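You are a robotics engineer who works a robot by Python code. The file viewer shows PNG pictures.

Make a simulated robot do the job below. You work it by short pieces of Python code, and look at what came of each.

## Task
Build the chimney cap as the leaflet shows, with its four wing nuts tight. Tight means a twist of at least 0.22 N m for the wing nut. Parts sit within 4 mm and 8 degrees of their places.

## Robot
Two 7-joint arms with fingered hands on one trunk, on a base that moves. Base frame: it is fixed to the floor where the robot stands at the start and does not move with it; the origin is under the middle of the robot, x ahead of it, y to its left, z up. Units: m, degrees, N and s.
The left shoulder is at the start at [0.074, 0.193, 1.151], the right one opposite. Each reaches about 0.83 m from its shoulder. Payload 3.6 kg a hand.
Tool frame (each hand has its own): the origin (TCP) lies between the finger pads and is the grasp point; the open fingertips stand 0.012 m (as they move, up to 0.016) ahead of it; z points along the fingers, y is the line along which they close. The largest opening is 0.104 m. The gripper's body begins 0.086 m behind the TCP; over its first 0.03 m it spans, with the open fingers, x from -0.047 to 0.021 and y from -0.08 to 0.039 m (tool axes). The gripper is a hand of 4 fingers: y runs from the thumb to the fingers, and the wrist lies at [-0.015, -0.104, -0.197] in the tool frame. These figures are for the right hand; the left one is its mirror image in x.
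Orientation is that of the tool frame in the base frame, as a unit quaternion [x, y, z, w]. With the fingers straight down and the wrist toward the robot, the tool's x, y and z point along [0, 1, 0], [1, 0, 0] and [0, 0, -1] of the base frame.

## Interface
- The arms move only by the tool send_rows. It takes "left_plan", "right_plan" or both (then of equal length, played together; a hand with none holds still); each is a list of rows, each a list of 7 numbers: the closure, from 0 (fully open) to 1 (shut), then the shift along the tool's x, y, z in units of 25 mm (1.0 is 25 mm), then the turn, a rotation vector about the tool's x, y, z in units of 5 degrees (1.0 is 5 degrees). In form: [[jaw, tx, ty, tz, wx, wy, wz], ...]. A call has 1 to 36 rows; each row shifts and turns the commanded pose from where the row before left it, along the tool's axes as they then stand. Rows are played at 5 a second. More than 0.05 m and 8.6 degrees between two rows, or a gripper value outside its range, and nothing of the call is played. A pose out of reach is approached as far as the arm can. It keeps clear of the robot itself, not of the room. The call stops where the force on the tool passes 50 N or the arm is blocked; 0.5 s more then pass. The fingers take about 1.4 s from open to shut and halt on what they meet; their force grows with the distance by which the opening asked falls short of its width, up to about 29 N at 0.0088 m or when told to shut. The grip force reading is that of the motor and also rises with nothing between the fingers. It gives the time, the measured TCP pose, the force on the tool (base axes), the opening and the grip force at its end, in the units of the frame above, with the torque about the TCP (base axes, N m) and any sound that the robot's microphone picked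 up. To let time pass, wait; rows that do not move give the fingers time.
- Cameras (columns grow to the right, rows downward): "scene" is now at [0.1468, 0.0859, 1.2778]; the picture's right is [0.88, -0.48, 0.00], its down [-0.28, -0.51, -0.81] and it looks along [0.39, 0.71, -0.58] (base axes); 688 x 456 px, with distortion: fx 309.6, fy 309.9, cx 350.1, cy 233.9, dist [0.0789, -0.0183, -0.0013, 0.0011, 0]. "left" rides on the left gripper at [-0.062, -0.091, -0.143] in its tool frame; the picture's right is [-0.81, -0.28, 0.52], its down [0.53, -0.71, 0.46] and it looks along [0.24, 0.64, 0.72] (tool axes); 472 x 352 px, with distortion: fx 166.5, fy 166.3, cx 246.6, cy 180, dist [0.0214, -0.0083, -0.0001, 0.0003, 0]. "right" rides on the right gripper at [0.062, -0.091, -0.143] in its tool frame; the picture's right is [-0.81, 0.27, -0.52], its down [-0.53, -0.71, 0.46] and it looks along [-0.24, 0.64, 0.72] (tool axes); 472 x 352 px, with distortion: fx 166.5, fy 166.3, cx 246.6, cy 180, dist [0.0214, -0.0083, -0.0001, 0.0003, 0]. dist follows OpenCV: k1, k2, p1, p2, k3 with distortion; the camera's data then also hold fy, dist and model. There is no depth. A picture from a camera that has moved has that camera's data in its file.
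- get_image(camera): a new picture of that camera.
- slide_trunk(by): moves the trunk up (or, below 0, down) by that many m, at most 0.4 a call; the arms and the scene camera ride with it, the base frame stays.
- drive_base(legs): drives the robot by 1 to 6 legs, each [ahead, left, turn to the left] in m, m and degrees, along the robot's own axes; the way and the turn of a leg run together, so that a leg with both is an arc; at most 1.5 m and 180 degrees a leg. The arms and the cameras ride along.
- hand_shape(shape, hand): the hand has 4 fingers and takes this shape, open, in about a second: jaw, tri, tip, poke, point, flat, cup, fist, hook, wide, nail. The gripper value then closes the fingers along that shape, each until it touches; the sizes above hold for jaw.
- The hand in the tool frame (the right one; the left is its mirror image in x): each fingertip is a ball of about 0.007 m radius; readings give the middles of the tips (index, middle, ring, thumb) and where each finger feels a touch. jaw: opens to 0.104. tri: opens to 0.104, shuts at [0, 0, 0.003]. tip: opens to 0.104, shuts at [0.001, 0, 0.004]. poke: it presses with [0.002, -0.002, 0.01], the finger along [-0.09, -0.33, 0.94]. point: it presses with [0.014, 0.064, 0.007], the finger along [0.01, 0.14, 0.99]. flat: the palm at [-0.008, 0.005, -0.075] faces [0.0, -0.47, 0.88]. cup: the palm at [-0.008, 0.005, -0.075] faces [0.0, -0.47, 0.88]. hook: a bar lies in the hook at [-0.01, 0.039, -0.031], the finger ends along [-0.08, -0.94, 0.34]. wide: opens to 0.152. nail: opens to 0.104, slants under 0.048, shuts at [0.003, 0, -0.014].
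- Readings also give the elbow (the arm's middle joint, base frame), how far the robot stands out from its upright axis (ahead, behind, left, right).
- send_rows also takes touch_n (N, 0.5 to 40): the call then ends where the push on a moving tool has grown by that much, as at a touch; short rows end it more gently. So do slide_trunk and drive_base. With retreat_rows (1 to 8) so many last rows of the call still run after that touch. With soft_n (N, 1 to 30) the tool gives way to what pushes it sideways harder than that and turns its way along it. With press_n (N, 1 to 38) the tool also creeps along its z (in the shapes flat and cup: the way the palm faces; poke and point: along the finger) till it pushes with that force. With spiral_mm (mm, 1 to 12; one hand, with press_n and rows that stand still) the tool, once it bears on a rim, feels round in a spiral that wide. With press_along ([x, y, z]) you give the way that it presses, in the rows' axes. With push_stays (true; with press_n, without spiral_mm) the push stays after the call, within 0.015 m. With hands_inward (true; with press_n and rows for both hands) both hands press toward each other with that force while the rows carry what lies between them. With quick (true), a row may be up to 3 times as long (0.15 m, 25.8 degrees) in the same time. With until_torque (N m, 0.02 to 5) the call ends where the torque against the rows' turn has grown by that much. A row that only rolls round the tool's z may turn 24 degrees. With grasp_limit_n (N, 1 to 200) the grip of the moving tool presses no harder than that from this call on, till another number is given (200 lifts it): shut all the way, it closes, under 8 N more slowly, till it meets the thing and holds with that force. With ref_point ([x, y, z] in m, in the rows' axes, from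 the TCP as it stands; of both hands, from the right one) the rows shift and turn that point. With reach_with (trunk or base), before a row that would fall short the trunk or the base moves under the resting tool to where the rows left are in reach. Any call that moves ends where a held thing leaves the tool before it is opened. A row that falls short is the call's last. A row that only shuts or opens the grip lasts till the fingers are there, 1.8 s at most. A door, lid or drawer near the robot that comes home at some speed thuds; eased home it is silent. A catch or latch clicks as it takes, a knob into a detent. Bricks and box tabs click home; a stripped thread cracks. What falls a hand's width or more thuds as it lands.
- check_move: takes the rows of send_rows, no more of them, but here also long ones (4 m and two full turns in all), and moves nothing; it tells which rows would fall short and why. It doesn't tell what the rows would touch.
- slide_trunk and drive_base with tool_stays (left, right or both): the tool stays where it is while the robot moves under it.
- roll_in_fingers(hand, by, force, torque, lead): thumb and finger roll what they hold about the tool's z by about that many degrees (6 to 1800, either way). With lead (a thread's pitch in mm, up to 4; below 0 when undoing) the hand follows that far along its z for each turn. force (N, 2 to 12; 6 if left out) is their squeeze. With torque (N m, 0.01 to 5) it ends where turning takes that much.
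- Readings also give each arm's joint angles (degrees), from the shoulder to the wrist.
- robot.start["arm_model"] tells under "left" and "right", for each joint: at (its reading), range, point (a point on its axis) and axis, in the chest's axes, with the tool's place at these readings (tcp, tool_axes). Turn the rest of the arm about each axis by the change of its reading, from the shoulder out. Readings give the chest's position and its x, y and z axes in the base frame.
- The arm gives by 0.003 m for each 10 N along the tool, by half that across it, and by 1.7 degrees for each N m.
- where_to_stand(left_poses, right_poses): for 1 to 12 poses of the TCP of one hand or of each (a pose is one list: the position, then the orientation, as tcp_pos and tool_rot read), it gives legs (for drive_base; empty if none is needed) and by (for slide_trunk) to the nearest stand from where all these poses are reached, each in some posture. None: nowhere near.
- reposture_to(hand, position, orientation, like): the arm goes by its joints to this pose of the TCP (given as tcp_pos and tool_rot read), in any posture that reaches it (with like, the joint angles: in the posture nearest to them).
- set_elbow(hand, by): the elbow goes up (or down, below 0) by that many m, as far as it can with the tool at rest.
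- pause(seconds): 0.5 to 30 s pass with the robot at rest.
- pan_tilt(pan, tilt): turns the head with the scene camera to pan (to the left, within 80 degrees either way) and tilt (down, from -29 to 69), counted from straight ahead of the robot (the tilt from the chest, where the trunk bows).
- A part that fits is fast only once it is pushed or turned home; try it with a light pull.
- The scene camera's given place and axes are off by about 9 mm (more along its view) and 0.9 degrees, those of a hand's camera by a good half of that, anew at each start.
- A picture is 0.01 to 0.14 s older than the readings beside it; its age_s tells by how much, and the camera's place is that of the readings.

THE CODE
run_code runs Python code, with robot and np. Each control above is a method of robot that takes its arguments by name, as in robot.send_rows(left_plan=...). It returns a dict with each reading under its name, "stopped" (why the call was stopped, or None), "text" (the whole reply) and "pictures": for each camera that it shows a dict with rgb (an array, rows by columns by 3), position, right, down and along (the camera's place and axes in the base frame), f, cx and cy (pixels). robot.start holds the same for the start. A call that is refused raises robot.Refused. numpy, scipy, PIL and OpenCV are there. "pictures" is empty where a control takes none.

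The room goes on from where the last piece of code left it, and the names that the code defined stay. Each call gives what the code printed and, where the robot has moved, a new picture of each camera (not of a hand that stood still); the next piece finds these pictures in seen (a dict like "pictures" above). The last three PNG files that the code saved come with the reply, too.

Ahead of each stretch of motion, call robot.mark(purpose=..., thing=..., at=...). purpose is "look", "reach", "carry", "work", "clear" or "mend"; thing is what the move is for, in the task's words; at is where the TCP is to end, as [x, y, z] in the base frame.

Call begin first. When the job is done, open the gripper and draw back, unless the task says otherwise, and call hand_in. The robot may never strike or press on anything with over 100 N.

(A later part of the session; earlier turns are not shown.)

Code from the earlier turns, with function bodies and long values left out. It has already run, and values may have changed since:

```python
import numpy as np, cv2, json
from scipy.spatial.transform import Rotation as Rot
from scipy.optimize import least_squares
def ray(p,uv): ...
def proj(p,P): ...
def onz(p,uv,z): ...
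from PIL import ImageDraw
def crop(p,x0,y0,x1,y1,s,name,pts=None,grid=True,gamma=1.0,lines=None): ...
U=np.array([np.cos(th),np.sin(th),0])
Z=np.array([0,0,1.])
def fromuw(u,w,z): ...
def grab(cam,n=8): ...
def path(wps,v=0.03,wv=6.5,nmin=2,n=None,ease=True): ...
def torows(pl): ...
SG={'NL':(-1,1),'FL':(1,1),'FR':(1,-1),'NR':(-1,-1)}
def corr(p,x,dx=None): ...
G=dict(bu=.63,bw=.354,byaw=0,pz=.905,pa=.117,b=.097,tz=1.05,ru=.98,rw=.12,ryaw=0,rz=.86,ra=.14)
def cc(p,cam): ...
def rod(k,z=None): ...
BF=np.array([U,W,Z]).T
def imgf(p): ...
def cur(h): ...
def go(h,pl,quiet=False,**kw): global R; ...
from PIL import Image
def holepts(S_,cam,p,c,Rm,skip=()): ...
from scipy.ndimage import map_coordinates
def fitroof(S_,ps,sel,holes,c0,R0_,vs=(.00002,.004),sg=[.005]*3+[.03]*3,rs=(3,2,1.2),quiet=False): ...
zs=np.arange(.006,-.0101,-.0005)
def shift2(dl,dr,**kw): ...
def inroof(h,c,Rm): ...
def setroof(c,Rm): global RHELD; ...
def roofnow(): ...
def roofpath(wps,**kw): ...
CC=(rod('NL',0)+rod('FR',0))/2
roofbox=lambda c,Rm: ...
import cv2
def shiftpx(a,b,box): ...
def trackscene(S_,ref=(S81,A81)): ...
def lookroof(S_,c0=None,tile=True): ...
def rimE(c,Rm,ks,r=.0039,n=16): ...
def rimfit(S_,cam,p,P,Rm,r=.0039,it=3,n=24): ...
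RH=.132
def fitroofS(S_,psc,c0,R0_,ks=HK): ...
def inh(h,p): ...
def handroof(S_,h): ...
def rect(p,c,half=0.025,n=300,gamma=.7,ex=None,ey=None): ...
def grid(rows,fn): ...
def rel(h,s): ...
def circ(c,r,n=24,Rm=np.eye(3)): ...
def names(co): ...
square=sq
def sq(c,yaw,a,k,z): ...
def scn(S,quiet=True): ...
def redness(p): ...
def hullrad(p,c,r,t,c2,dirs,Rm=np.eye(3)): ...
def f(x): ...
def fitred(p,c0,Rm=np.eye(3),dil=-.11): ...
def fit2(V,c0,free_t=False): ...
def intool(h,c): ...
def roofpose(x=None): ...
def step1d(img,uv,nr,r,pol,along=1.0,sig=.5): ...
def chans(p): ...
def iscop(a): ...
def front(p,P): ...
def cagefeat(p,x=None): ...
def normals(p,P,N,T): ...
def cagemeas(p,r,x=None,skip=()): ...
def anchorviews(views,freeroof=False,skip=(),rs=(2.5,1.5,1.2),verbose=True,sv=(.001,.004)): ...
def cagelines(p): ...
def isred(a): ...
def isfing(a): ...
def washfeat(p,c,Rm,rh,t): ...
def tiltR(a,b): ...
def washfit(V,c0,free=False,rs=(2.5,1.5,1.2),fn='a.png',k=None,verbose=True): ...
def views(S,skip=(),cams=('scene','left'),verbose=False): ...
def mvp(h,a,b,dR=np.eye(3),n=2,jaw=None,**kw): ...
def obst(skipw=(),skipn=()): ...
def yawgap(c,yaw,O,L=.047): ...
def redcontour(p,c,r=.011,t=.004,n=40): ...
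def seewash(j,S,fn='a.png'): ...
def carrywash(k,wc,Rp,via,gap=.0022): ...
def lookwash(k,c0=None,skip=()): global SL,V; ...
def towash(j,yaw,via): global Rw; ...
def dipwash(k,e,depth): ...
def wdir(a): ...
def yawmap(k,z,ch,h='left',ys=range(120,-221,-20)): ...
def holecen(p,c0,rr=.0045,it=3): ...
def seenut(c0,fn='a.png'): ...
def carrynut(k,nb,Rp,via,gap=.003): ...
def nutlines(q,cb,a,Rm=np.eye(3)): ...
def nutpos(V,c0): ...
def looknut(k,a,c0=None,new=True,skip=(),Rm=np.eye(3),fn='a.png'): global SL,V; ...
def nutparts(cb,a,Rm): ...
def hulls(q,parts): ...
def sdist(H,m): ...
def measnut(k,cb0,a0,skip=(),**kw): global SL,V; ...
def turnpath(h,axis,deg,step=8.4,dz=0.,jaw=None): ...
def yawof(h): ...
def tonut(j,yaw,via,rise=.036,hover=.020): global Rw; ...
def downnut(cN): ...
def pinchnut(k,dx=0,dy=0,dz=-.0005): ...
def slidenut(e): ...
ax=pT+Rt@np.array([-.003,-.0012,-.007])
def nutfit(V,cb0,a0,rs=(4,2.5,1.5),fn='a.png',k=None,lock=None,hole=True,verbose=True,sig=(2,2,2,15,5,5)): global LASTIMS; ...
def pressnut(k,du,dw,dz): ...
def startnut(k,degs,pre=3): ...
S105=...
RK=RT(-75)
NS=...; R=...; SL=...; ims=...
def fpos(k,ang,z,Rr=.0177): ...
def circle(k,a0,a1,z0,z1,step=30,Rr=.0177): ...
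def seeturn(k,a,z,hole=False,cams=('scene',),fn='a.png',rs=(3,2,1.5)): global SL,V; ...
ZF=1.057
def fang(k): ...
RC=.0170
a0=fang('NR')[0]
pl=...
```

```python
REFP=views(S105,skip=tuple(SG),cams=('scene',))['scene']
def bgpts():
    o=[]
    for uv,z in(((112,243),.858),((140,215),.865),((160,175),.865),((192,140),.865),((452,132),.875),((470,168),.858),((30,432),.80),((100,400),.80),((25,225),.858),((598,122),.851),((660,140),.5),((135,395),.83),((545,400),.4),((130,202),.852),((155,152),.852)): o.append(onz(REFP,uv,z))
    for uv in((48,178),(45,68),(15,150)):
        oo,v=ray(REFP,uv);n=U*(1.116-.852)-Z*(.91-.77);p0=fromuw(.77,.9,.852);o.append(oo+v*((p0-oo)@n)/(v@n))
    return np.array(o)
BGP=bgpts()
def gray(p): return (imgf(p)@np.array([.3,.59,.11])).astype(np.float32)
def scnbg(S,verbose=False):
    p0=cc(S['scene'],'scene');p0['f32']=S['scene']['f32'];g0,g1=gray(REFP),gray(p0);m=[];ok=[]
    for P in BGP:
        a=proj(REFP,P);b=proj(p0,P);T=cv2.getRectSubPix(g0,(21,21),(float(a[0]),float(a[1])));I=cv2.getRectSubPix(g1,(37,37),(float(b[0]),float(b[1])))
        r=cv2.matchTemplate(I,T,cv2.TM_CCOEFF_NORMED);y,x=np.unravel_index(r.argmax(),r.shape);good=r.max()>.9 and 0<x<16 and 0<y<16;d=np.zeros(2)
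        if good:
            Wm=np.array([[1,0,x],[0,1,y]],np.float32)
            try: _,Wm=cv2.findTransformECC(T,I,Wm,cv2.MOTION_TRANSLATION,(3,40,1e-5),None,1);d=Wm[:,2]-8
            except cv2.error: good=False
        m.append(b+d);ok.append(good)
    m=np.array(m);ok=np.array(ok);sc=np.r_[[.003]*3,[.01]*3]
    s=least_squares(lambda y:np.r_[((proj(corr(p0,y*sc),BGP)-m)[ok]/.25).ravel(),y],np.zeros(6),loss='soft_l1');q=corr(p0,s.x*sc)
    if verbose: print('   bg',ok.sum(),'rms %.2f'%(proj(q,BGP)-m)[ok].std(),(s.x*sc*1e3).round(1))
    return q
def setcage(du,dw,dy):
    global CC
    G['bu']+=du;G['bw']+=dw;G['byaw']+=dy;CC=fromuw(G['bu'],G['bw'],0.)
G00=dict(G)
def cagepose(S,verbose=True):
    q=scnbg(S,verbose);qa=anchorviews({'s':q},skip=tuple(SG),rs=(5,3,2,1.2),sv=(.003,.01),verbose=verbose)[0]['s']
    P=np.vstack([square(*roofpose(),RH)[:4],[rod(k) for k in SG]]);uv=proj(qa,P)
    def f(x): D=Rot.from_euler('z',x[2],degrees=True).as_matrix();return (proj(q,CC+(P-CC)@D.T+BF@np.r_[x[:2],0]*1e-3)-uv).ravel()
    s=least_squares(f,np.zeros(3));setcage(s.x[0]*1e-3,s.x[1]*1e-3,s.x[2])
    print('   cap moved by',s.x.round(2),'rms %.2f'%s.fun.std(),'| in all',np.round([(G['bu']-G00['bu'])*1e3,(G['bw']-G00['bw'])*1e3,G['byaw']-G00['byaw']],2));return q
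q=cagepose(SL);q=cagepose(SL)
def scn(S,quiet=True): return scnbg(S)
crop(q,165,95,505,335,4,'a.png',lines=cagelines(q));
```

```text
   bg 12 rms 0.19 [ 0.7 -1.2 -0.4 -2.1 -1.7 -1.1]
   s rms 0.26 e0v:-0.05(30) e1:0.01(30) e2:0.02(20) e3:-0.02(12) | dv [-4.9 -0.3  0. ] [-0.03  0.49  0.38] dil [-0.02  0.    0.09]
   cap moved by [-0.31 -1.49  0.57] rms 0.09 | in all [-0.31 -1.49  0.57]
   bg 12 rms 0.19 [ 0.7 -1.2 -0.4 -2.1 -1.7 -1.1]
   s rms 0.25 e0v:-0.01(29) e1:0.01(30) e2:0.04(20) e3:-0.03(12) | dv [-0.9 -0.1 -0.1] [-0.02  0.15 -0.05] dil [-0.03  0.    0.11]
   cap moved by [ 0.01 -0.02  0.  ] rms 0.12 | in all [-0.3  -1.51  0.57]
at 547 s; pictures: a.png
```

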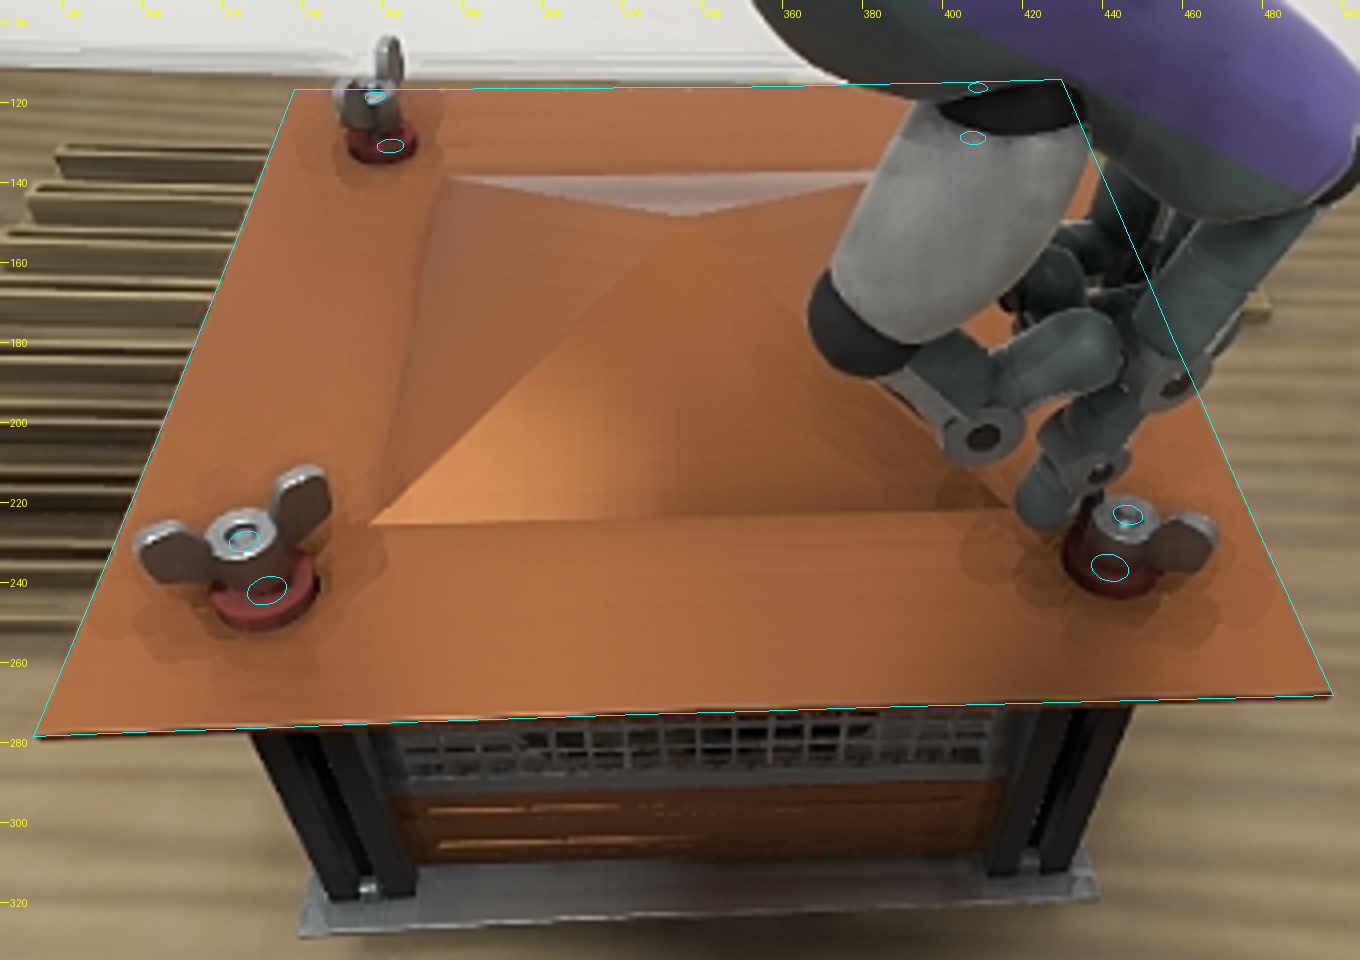

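```python
ft=np.array([-.0023,.0028,.0038]);RC=.0170
def tofinger(k0,k,ain,back=14,zt=1.084,via=()):
    a0=fang(k0)[0];p0,R0,_=cur('left');pb=fpos(k0,a0+back,p0[2]-ft[2]+.003,RC+.002);tg=fpos(k,ain,1.058,RC+.001)
    up=lambda p:np.r_[p[:2],zt+ft[2]]
    pl=path([(p0,R0,0),(pb,R0,0),(up(pb),RK,0)]+[(v,RK,0) for v in via]+[(up(tg),RK,0),(tg+Z*.006,RK,0)],v=.026)
    rows=torows(pl)+torows([pl[-1],(tg,RK,0)]);r=robot.check_move(left_plan=rows);print(len(rows),r['text'].split('\n')[0][:200])
    if 'every row is in reach' not in r['text']: return False
    robot.mark(purpose='reach',thing='wing nut',at=[float(x) for x in tg]);go('left',rows);print(R['left_fingertips'],fang(k));return True
def spin(k,a1,z0,z1,step=30.01,tn=5.5):
    a0=fang(k)[0];pl=[cur('left')]+circle(k,a0,a0-a1,z0,z1,step=step,Rr=RC)
    robot.mark(purpose='work',thing='wing nut',at=[float(x) for x in pl[-1][0]]);go('left',pl,touch_n=tn);print(R['left_fingertips'],fang(k))
if tofinger('NR','NL',20):
    if R['left_finger_force']<1 and 'left_touch' not in R['text'] and fang('NL')[1]>.014:
        spin('NL',1080,1.058,1.0555)
        seeturn('NL',fang('NL')[0]-28,NS['NL'][0]-.0029)
```

```text
12 every row is in reach
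t=549.8 stop=None left uw=[0.537  0.4516 1.0606] F(uwz)=[ 0.3  0.7 -0.2] T=[-0.03  0.02  0.  ] w=0.0 ff=0.0 q=[130.4, 65.4, -80.0, 126.6, 113.5, -67.1, -11.8]
[[-0.0021, 0.0016, 0.0036], [0.0081, -0.0039, -0.0465], [0.0248, -0.0069, -0.0548], [-0.0059, -0.0031, -0.0412]] (np.float64(17.613021048351232), np.float64(0.017845839118686632), np.float64(1.0572850551417354))
t=559.7 stop=stopped in row 27 (left hand): the force on the tool changed by as much as was asked; the commanded pose now lies on the row's line, as far along as the tool got left uw=[0.5362 0.4355 1.0596] F(uwz)=[ 0.8  0.1 -0.2] T=[-0.01  0.03 -0.02] w=0.0 ff=0.0 q=[131.7, 63.1, -82.1, 127.2, 112.1, -65.2, -9.1]
[[-0.0009, -0.0006, 0.0029], [0.0081, -0.0039, -0.0465], [0.0248, -0.0069, -0.0548], [-0.0059, -0.0031, -0.0412]] (np.float64(-34.93959574077322), np.float64(0.01962176968123881), np.float64(1.0558016178736778))
   scene ['-0.12±0.17(18)', '0.19±0.56(13)', '0.02±0.32(33)'] hole [-1.05 -0.55]
   wings at -73.1 tilt [-0.  0.] sd [0.05 0.05 0.15 0.82 0.2  0.2 ] underside - rod tip [ 0.   -0.   -9.71]
at 560 s; pictures: scene, left, a.png
```

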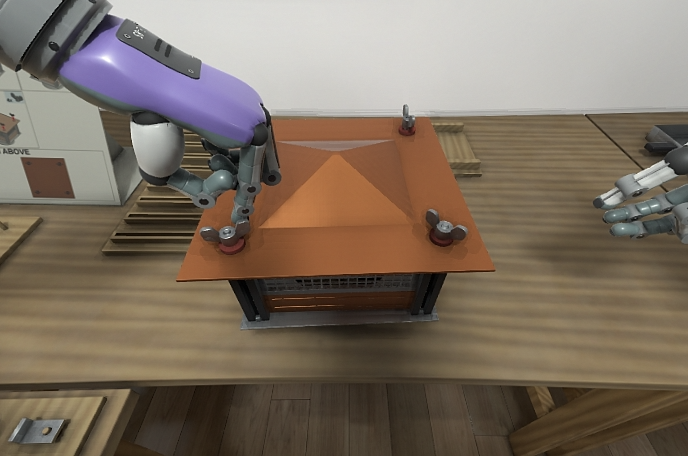

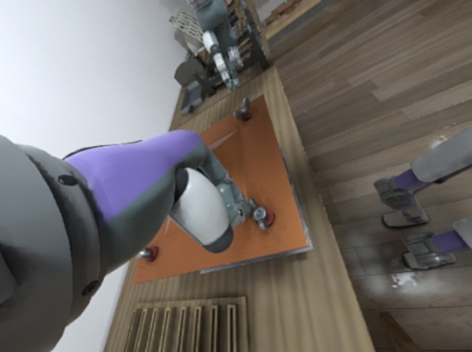

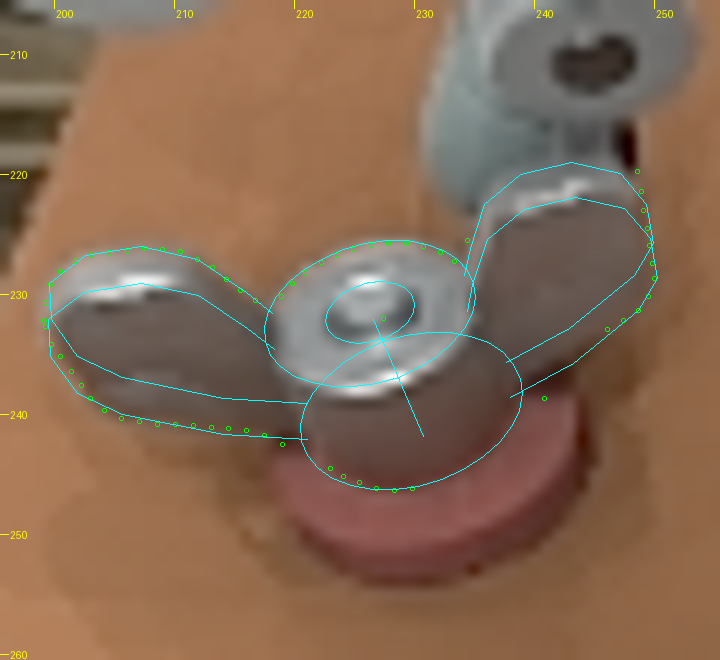

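```python
cagepose(SL,False)
RC=.0182;ft=np.array([-.0020,.0022,.0036])
spin('NL',470,1.057,1.056,tn=6)
seeturn('NL',fang('NL')[0]-28,NS['NL'][0]-.0012)
```

```text
cap moved by [-0.    1.01  0.18] rms 0.09 | in all [-0.3  -0.51  0.76]
t=566.0 stop=None left uw=[0.5044 0.436  1.0595] F(uwz)=[ 1.2 -2.2 -1.6] T=[-0.04  0.    0.  ] w=0.0 ff=0.0 q=[132.4, 66.0, -80.6, 133.9, 112.1, -64.7, -4.8]
    left_touch: [[-0.0024, -0.0048, 0.0037], -, -, -]
[[-0.0021, -0.0002, 0.0032], [0.0081, -0.0039, -0.0465], [0.0248, -0.0069, -0.0548], [-0.0059, -0.0031, -0.0412]] (np.float64(-144.62033255841502), np.float64(0.018471970852985402), np.float64(1.055954404267078))
   scene ['0.02±0.22(10)', '-0.01±0.43(8)', '-0.03±0.37(7)'] hole [ 2.64 -0.59]
   wings at -168.9 tilt [0. 0.] sd [0.05 0.05 0.29 0.71 0.2  0.2 ] underside - rod tip [  0.    -0.01 -11.45]
at 566 s; pictures: scene, left, a.png
```

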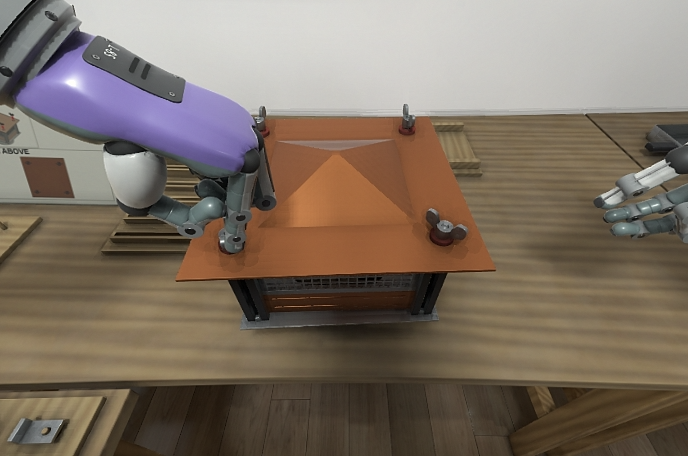

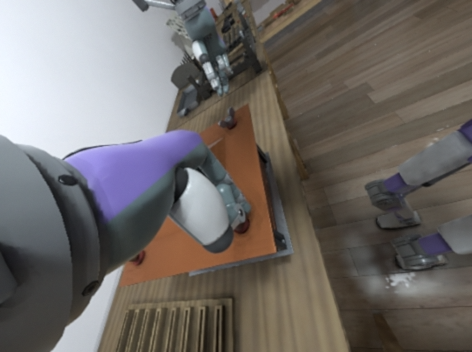

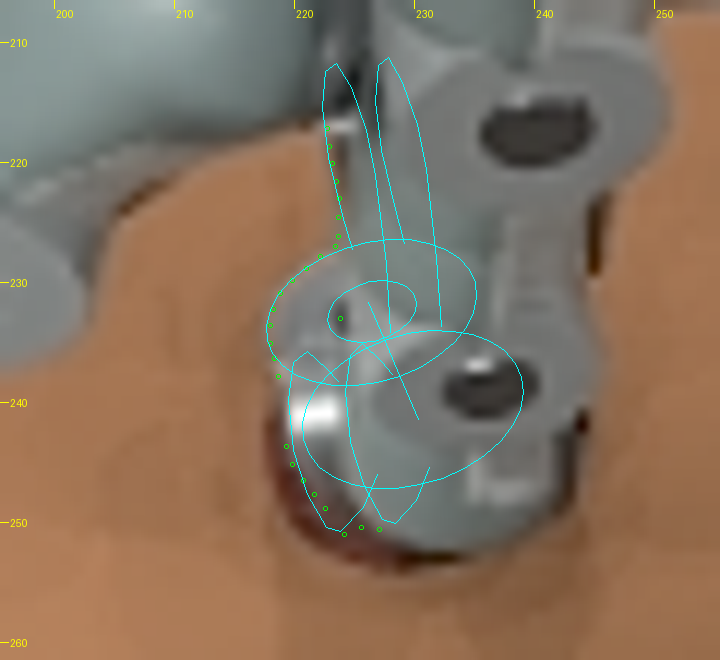

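```python
spin('NL',140,1.056,1.056,step=9,tn=3)
seeturn('NL',fang('NL')[0]-26,NS['NL'][0]-.0002)
```

```text
t=568.3 stop=stopped in row 9 (left hand): the force on the tool changed by as much as was asked; the commanded pose now lies on the row's line, as far along as the tool got left uw=[0.504  0.4554 1.06  ] F(uwz)=[ 0.  -0.2 -1.1] T=[ 0.01  0.01 -0.05] w=0.0 ff=0.1 q=[131.7, 69.9, -79.5, 134.1, 113.8, -66.1, -8.2]
    left_touch: [[0.0034, -0.0043, 0.0033], -, -, -]
[[-0.0019, -0.0012, 0.0034], [0.0081, -0.0039, -0.0465], [0.0248, -0.0069, -0.0548], [-0.0059, -0.0031, -0.0412]] (np.float64(151.09995718246242), np.float64(0.01788687988772197), np.float64(1.0564008224470134))
   scene ['-0.05±0.14(9)', '-', '0.05±0.30(23)'] hole [ 0.2  -0.43]
   wings at 131.7 tilt [0. 0.] sd [0.05 0.05 0.34 1.4  0.2  0.2 ] underside - rod tip [  0.    -0.01 -11.93]
at 568 s; pictures: scene, left, a.png
```

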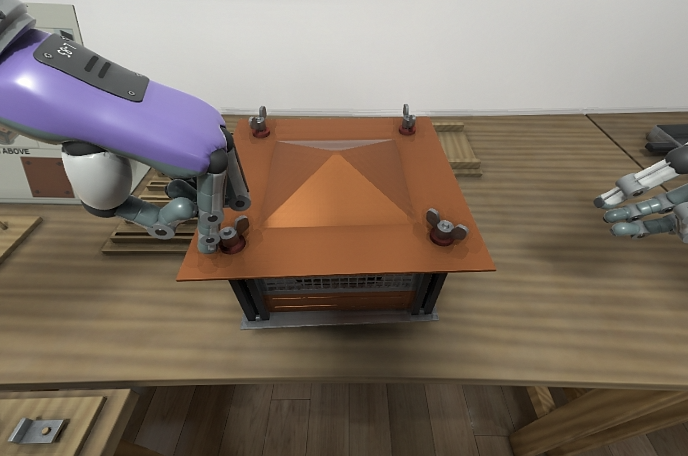

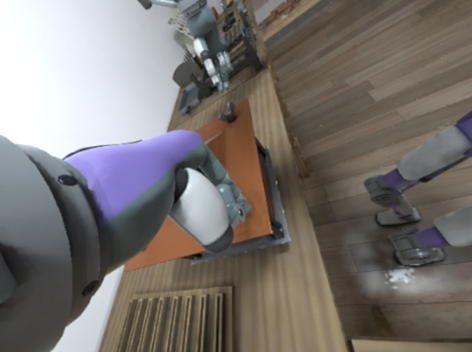

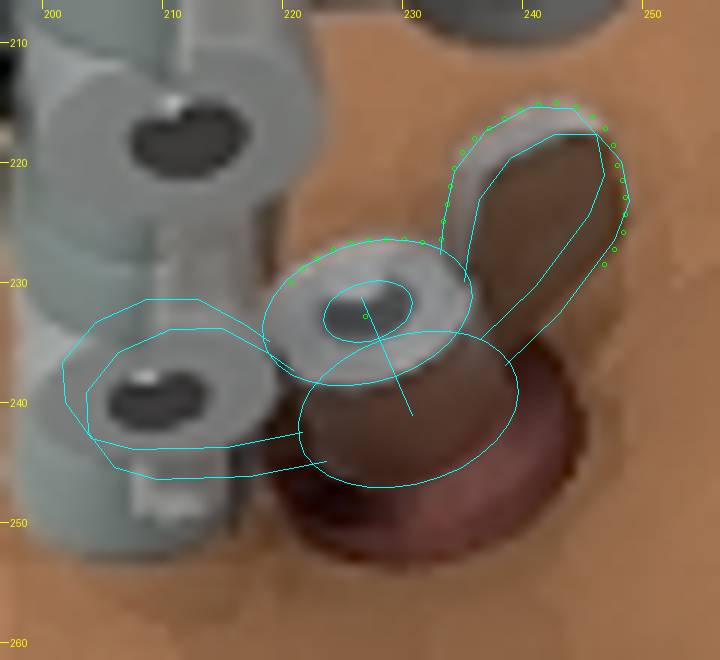

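```python
cagepose(SL,False)
if tofinger('NL','FL',50):
    if 'left_touch' not in R['text'] and fang('FL')[1]>.014:
        spin('FL',1080,1.0585,1.056,tn=6.5);print(R['stopped'])
        seeturn('FL',fang('FL')[0]-26,1.047-.0029)
```

```text
cap moved by [ 0.24 -0.24 -0.08] rms 0.06 | in all [-0.06 -0.75  0.68]
13 every row is in reach
t=571.3 stop=None left uw=[0.7214 0.4697 1.061 ] F(uwz)=[-0.3 -0.   1.1] T=[-0.01  0.01 -0.03] w=0.0 ff=0.1 q=[124.5, 44.0, -79.5, 79.6, 114.0, -75.5, -38.2]
[[-0.0034, 0.0004, 0.0027], [0.0081, -0.0039, -0.0465], [0.0248, -0.0069, -0.0548], [-0.0059, -0.0031, -0.0412]] (np.float64(49.15679874114142), np.float64(0.018282354592419944), np.float64(1.0575984971716477))
t=585.5 stop=None left uw=[0.721  0.4706 1.058 ] F(uwz)=[-1.3  2.1 -0.2] T=[-0.02  0.02 -0.02] w=0.0 ff=0.0 q=[124.1, 44.3, -79.4, 79.8, 113.8, -75.3, -38.3]
    left_touch: [[-0.0024, 0.0084, -0.0051], -, -, -]
[[-0.0028, -0.0009, 0.0033], [0.0081, -0.0039, -0.0465], [0.0248, -0.0069, -0.0548], [-0.0059, -0.0031, -0.0412]] (np.float64(49.998565972293285), np.float64(0.018188912760901566), np.float64(1.0553582842914457))
None
   scene ['-0.07±0.20(20)', '0.00±0.01(2)', '-'] hole [ 4.03 -0.32]
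   wings at 24.6 tilt [-0. -0.] sd [0.05 0.05 0.34 3.5  0.2  0.2 ] underside - rod tip [ -0.     0.01 -11.02]
at 586 s; pictures: scene, left, a.png
```

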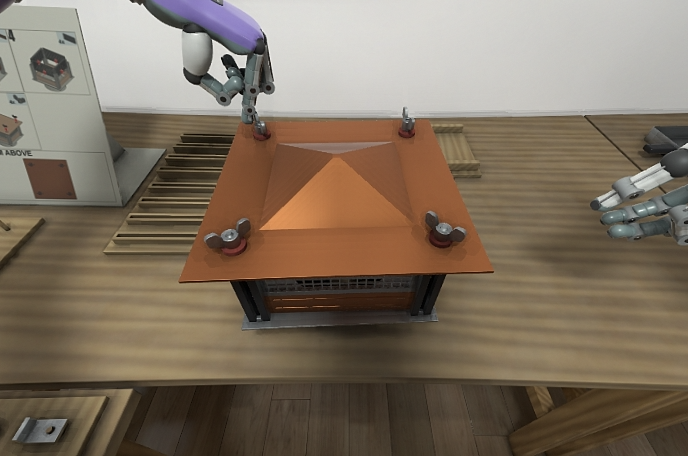

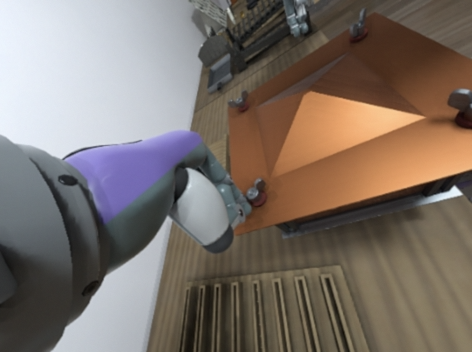

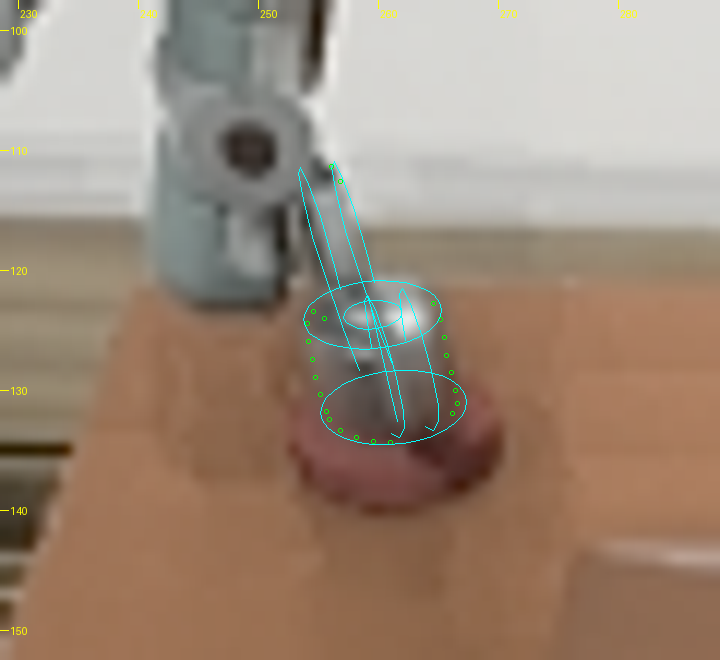

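```python
def spinend(k,fast,slow,z=1.0565,tn=6.5):
    a0=fang(k)[0];pl=[cur('left')]+circle(k,a0,a0-fast,z,z,step=30.01,Rr=RC)+circle(k,a0-fast,a0-fast-slow,z,z,step=10.01,Rr=RC)
    robot.mark(purpose='work',thing='wing nut',at=[float(x) for x in pl[-1][0]]);go('left',pl,touch_n=tn);print(R['left_fingertips'],fang(k))
spinend('FL',180,90)
seeturn('FL',fang('FL')[0]-26,1.047-.004);cagepose(SL,False);
```

```text
t=590.1 stop=None left uw=[0.6942 0.4674 1.0583] F(uwz)=[-1.5 -2.  -0.9] T=[-0.02  0.02 -0.03] w=0.0 ff=0.1 q=[125.6, 48.2, -81.2, 88.1, 114.4, -72.8, -34.3]
    left_touch: [[0.0027, 0.0017, 0.0044], -, -, -]
[[-0.0024, 0.003, 0.0041], [0.0081, -0.0039, -0.0465], [0.0248, -0.0069, -0.0548], [-0.0059, -0.0031, -0.0412]] (np.float64(141.39963689052126), np.float64(0.01841551292480354), np.float64(1.0559790726767362))
   scene ['0.05±0.28(8)', '0.76±0.00(1)', '-0.05±0.36(14)'] hole [-0.62 -0.21]
   wings at 123.5 tilt [-0. -0.] sd [0.05 0.05 0.33 2.74 0.2  0.2 ] underside - rod tip [ -0.     0.01 -11.01]
   cap moved by [ 0.24  0.24 -0.02] rms 0.10 | in all [ 0.18 -0.51  0.67]
at 590 s; pictures: scene, left, a.png
```

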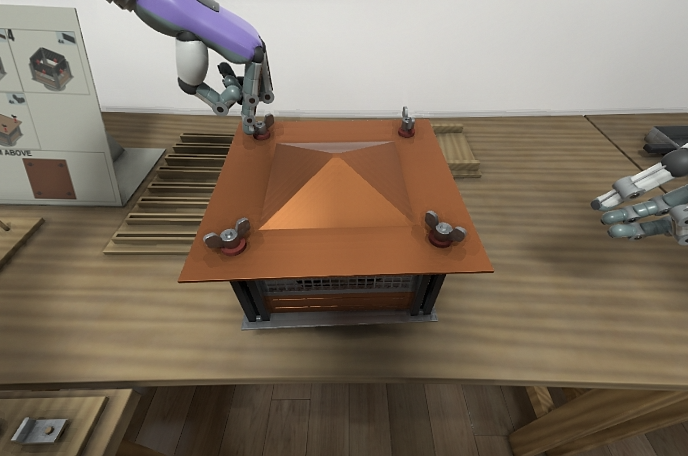

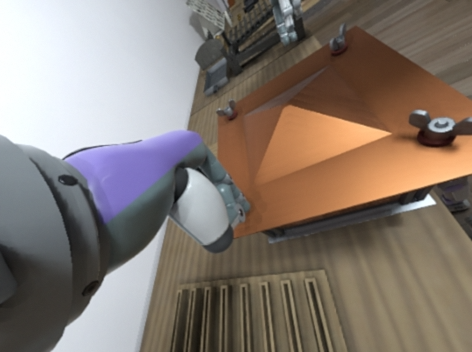

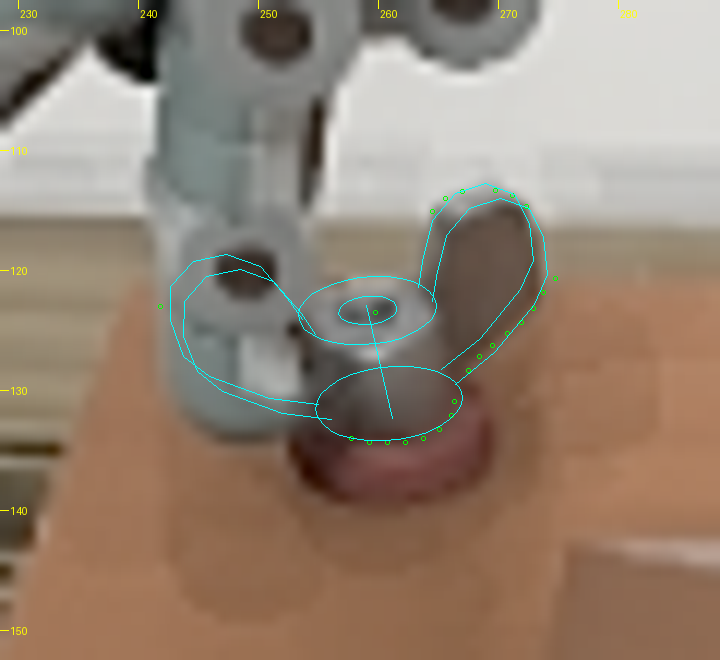

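```python
spinend('FL',0,180,tn=5.5)
seeturn('FL',fang('FL')[0]-22,1.047-.0042);cagepose(SL,False);
```

```text
t=594.3 stop=stopped in row 18 (left hand): the force on the tool changed by as much as was asked; the commanded pose now lies on the row's line, as far along as the tool got left uw=[0.7262 0.4521 1.0603] F(uwz)=[0.5 0.2 1.2] T=[-0.03  0.01  0.  ] w=0.0 ff=0.1 q=[124.9, 41.4, -80.2, 78.4, 113.5, -74.4, -36.9]
    left_touch: [[-0.0083, 0.0073, -0.0024], -, -, -]
[[-0.0011, 0.0047, 0.0045], [0.0081, -0.0039, -0.0465], [0.0248, -0.0069, -0.0548], [-0.0059, -0.0031, -0.0412]] (np.float64(-15.735340966403477), np.float64(0.01685986142554824), np.float64(1.05669979163723))
   scene ['-0.18±0.30(10)', '-0.07±0.48(8)', '0.14±0.25(13)'] hole [-5.68  1.35]
   wings at -53.7 tilt [-0. -0.] sd [0.05 0.05 0.32 2.19 0.2  0.2 ] underside - rod tip [ -0.     0.01 -11.49]
   cap moved by [ 0.02 -0.06 -0.  ] rms 0.10 | in all [ 0.2  -0.57  0.67]
at 594 s; pictures: scene, left, a.png
```

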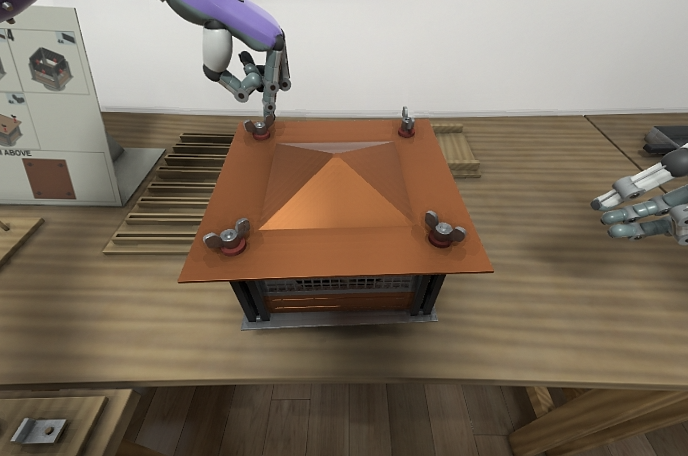

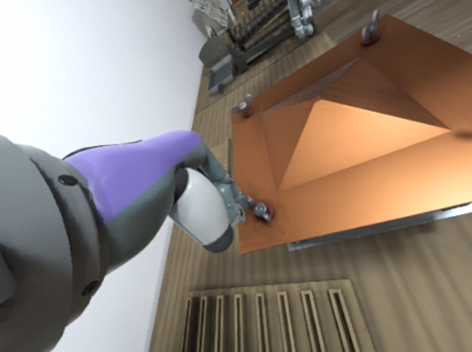

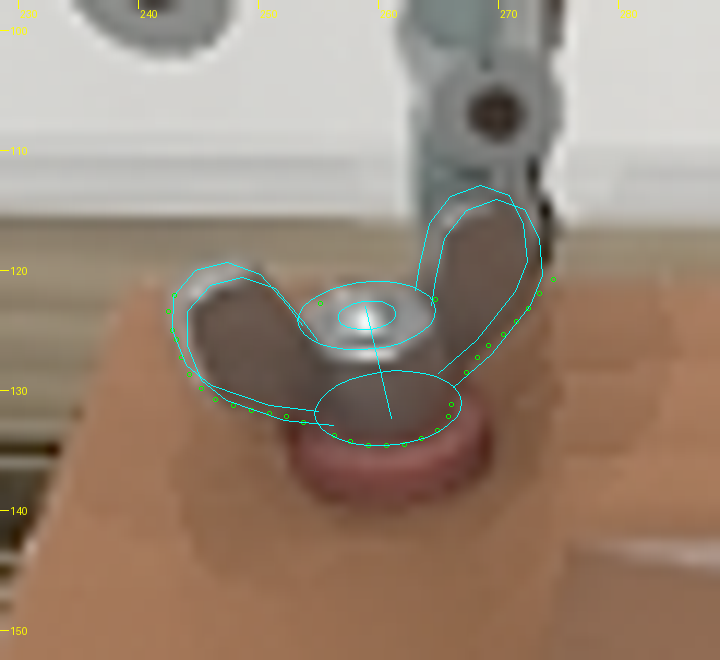

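```python
a0=fang('FL')[0];pl=[cur('left')]+circle('FL',a0,a0-720,1.0565,1.0555,step=20.01,Rr=RC)
go('left',pl,touch_n=5.5);print(R['left_fingertips'],fang('FL'))
seeturn('FL',fang('FL')[0]-26,1.047-.005);cagepose(SL,False);
```

```text
t=595.7 stop=stopped in row 4 (left hand): the force on the tool changed by as much as was asked; the commanded pose now lies on the row's line, as far along as the tool got left uw=[0.7209 0.4397 1.0593] F(uwz)=[ 0.2 -0.7  0.2] T=[0.03 0.01 0.02] w=0.0 ff=0.0 q=[124.7, 40.9, -79.9, 80.4, 112.7, -73.6, -34.7]
    left_touch: [[-0.0089, -0.001, -0.0004], -, -, -]
[[-0.0017, -0.0002, 0.0026], [0.0081, -0.0039, -0.0465], [0.0248, -0.0069, -0.0548], [-0.0059, -0.0031, -0.0412]] (np.float64(-57.02715625273303), np.float64(0.020124590824354457), np.float64(1.05569979163723))
   scene ['-0.12±0.32(10)', '-0.07±0.22(8)', '0.19±0.41(15)'] hole [-6.17  0.24]
   wings at -88.6 tilt [-0.  0.] sd [0.05 0.05 0.32 2.25 0.2  0.2 ] underside - rod tip [  0.     0.   -11.12]
   cap moved by [-0.05  0.1   0.02] rms 0.10 | in all [ 0.15 -0.47  0.68]
at 596 s; pictures: scene, left, a.png
```

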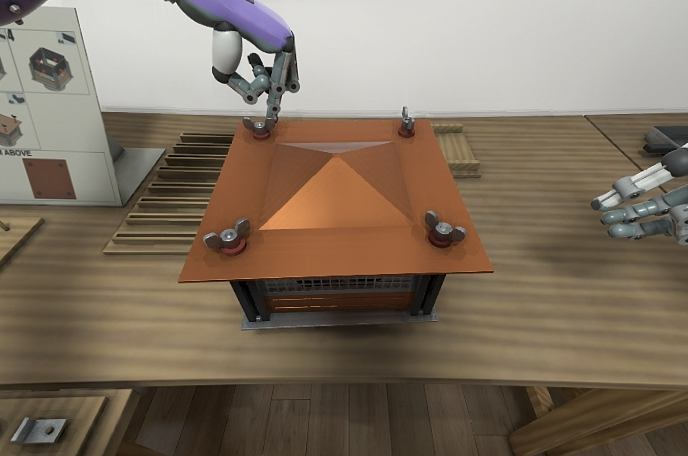

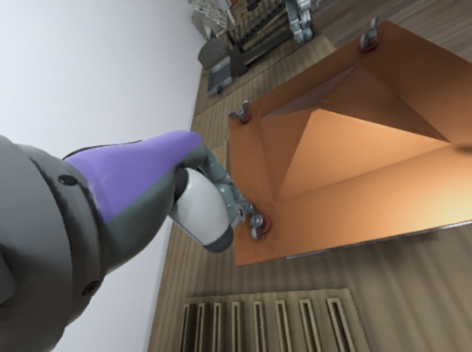

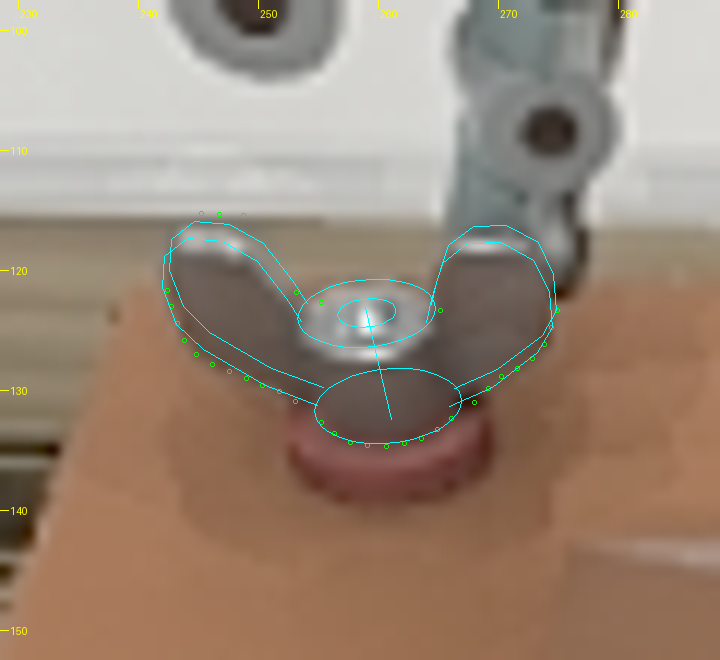

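```python
S106={'scene':grab('scene',24),'left':grab('left',24)};V=views(S106,skip=tuple(SG));q=V['scene']
import matplotlib;matplotlib.use('Agg');import matplotlib.pyplot as plt
fig,ax=plt.subplots(2,4,figsize=(16,8));ims=[]
def vprof(q,k,r,zs):
    d=np.array(q['position'])-rod(k);d[2]=0;d/=np.linalg.norm(d);l=np.cross(Z,d);o=[]
    for a in np.linspace(-.25,.25,7):
        P=np.array([rod(k,z)+(d*np.cos(a)+l*np.sin(a))*r for z in zs]);uv=proj(q,P);o.append(np.stack([map_coordinates(imgf(q)[...,c],[uv[:,1],uv[:,0]],order=3) for c in range(3)],1))
    return np.mean(o,0)
zs=np.linspace(1.030,1.056,131)
for j,k in enumerate(('NL','NR','FL','FR')):
    for i,r in enumerate((.011,.0077)):
        pr=vprof(q,k,r,zs)
        for c,cl in enumerate('rgb'): ax[i,j].plot((zs-1.0548)*1e3,pr[:,c],cl)
        ax[i,j].set_title(f'{k} r={r}');ax[i,j].grid();ax[i,j].set_xticks(range(-24,2,2))
plt.tight_layout();plt.savefig('a.png',dpi=90);plt.close()
for qq,k in((q,'NL'),(q,'NR'),(V['left'],'FL'),(V['left'],'NR'),(V['left'],'FR'),(q,'FR')):
    uv=proj(qq,rod(k,1.045));ims.append(crop(qq,uv[0]-18,uv[1]-20,uv[0]+18,uv[1]+16,13,'b.png',gamma=.7))
grid([ims[:3],ims[3:]],'b.png')
```

```text
Traceback (most recent call last):
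  File "code267", line 2, in <module>
    import matplotlib;matplotlib.use('Agg');import matplotlib.pyplot as plt
    ^^^^^^^^^^^^^^^^^
ModuleNotFoundError: No module named 'matplotlib'
at 596 s; pictures: none, as the robot has not moved
```

```python
def vprof(q,k,r,zs):
    d=np.array(q['position'])-rod(k);d[2]=0;d/=np.linalg.norm(d);l=np.cross(Z,d);o=[]
    for a in np.linspace(-.25,.25,7):
        P=np.array([rod(k,z)+(d*np.cos(a)+l*np.sin(a))*r for z in zs]);uv=proj(q,P);o.append(np.stack([map_coordinates(imgf(q)[...,c],[uv[:,1],uv[:,0]],order=3) for c in range(3)],1))
    return np.mean(o,0)
zs=np.linspace(1.0308,1.0548,121);ims=[]
for k in('NL','NR','FL','FR'):
    pr=vprof(q,k,.011,zs);I=Image.new('RGB',(360,400),'white');D=ImageDraw.Draw(I)
    for z in range(-24,1,2): x=(z+24)*15;D.line([x,0,x,400],fill=(220,220,220));D.text((x+1,385),str(z),fill=0)
    for c,cl in enumerate(((255,0,0),(0,160,0),(0,0,255))): D.line([(i*3,380-v*1.8) for i,v in enumerate(pr[:,c])],fill=cl,width=2)
    D.text((5,5),k+' r=11',fill=0);ims.append(I)
i2=[]
for k in('NL','NR','FL','FR'):
    pr=vprof(q,k,.0077,zs);I=Image.new('RGB',(360,400),'white');D=ImageDraw.Draw(I)
    for z in range(-24,1,2): x=(z+24)*15;D.line([x,0,x,400],fill=(220,220,220));D.text((x+1,385),str(z),fill=0)
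    for c,cl in enumerate(((255,0,0),(0,160,0),(0,0,255))): D.line([(i*3,380-v*1.8) for i,v in enumerate(pr[:,c])],fill=cl,width=2)
    D.text((5,5),k+' r=7.7',fill=0);i2.append(I)
grid([ims,i2],'a.png');ims=[]
for qq,k in((q,'NL'),(q,'NR'),(V['left'],'FL'),(V['left'],'NR'),(V['left'],'FR'),(q,'FR')):
    uv=proj(qq,rod(k,1.045));ims.append(crop(qq,uv[0]-18,uv[1]-20,uv[0]+18,uv[1]+16,13,'b.png',gamma=.7))
grid([ims[:3],ims[3:]],'b.png')
```

```text
at 596 s; pictures: a.png, b.png
```

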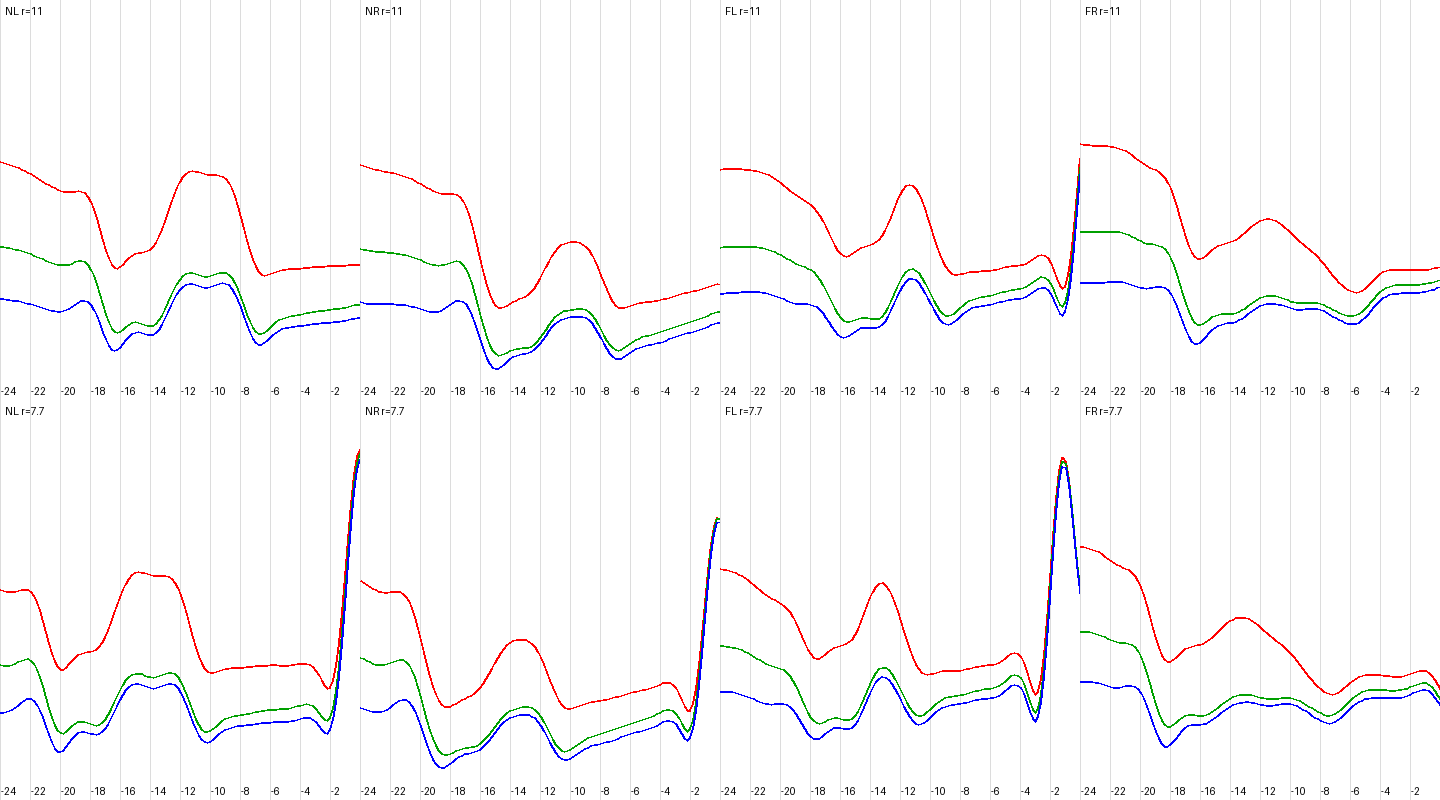

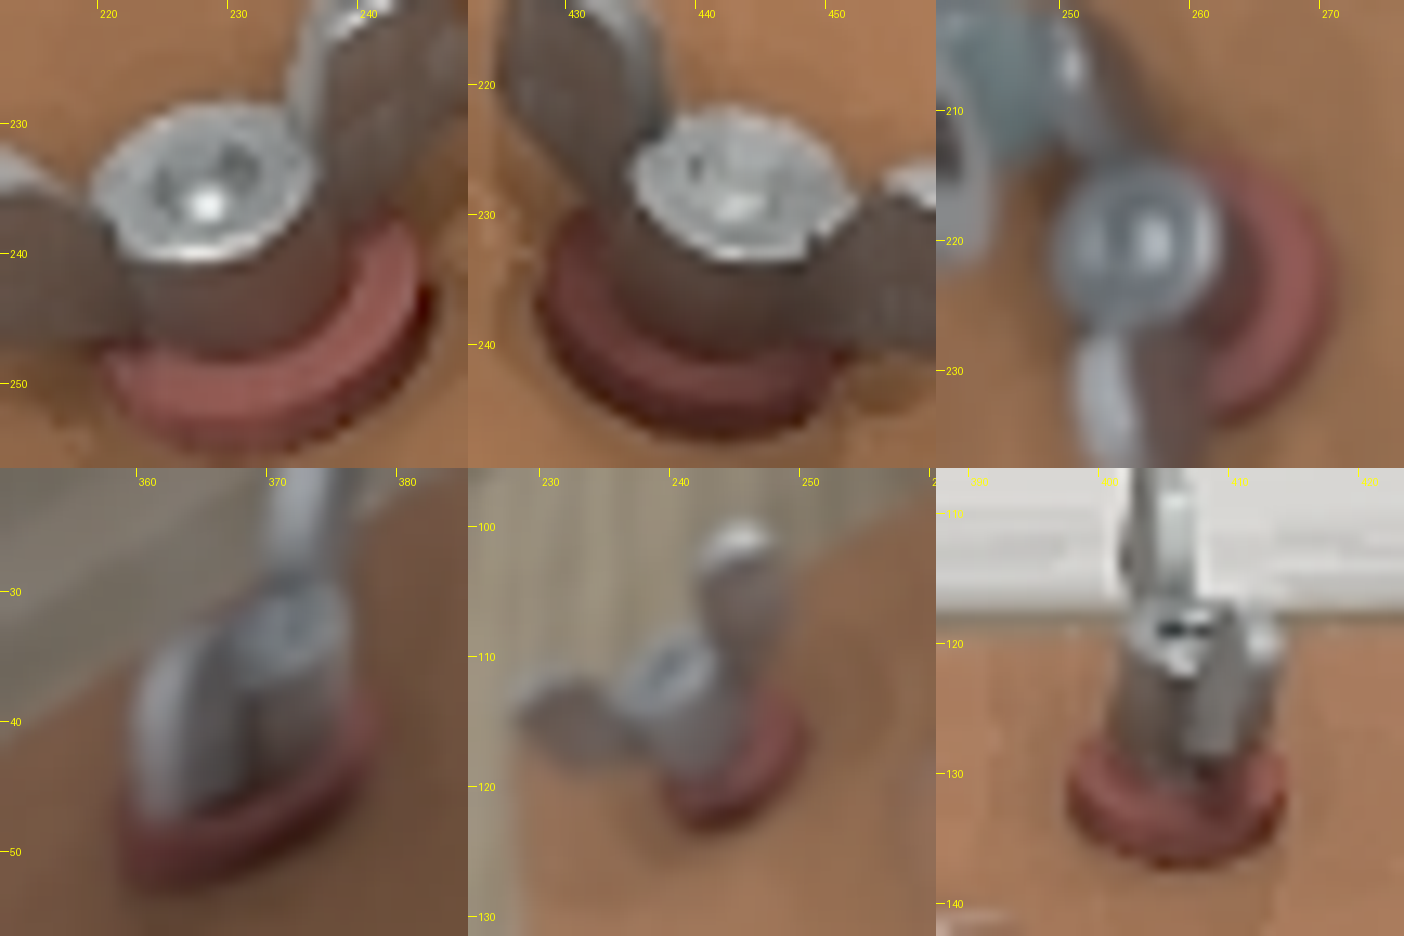

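```python
from PIL import Image
p=grab('scene');Image.fromarray(np.clip(p['rgb'],0,255).astype(np.uint8)).resize((1376,912),Image.LANCZOS).save('a.png')
p=grab('left');Image.fromarray(np.clip(p['rgb'],0,255).astype(np.uint8)).resize((944,704),Image.LANCZOS).save('b.png')
```

```text
at 596 s; pictures: a.png, b.png
```

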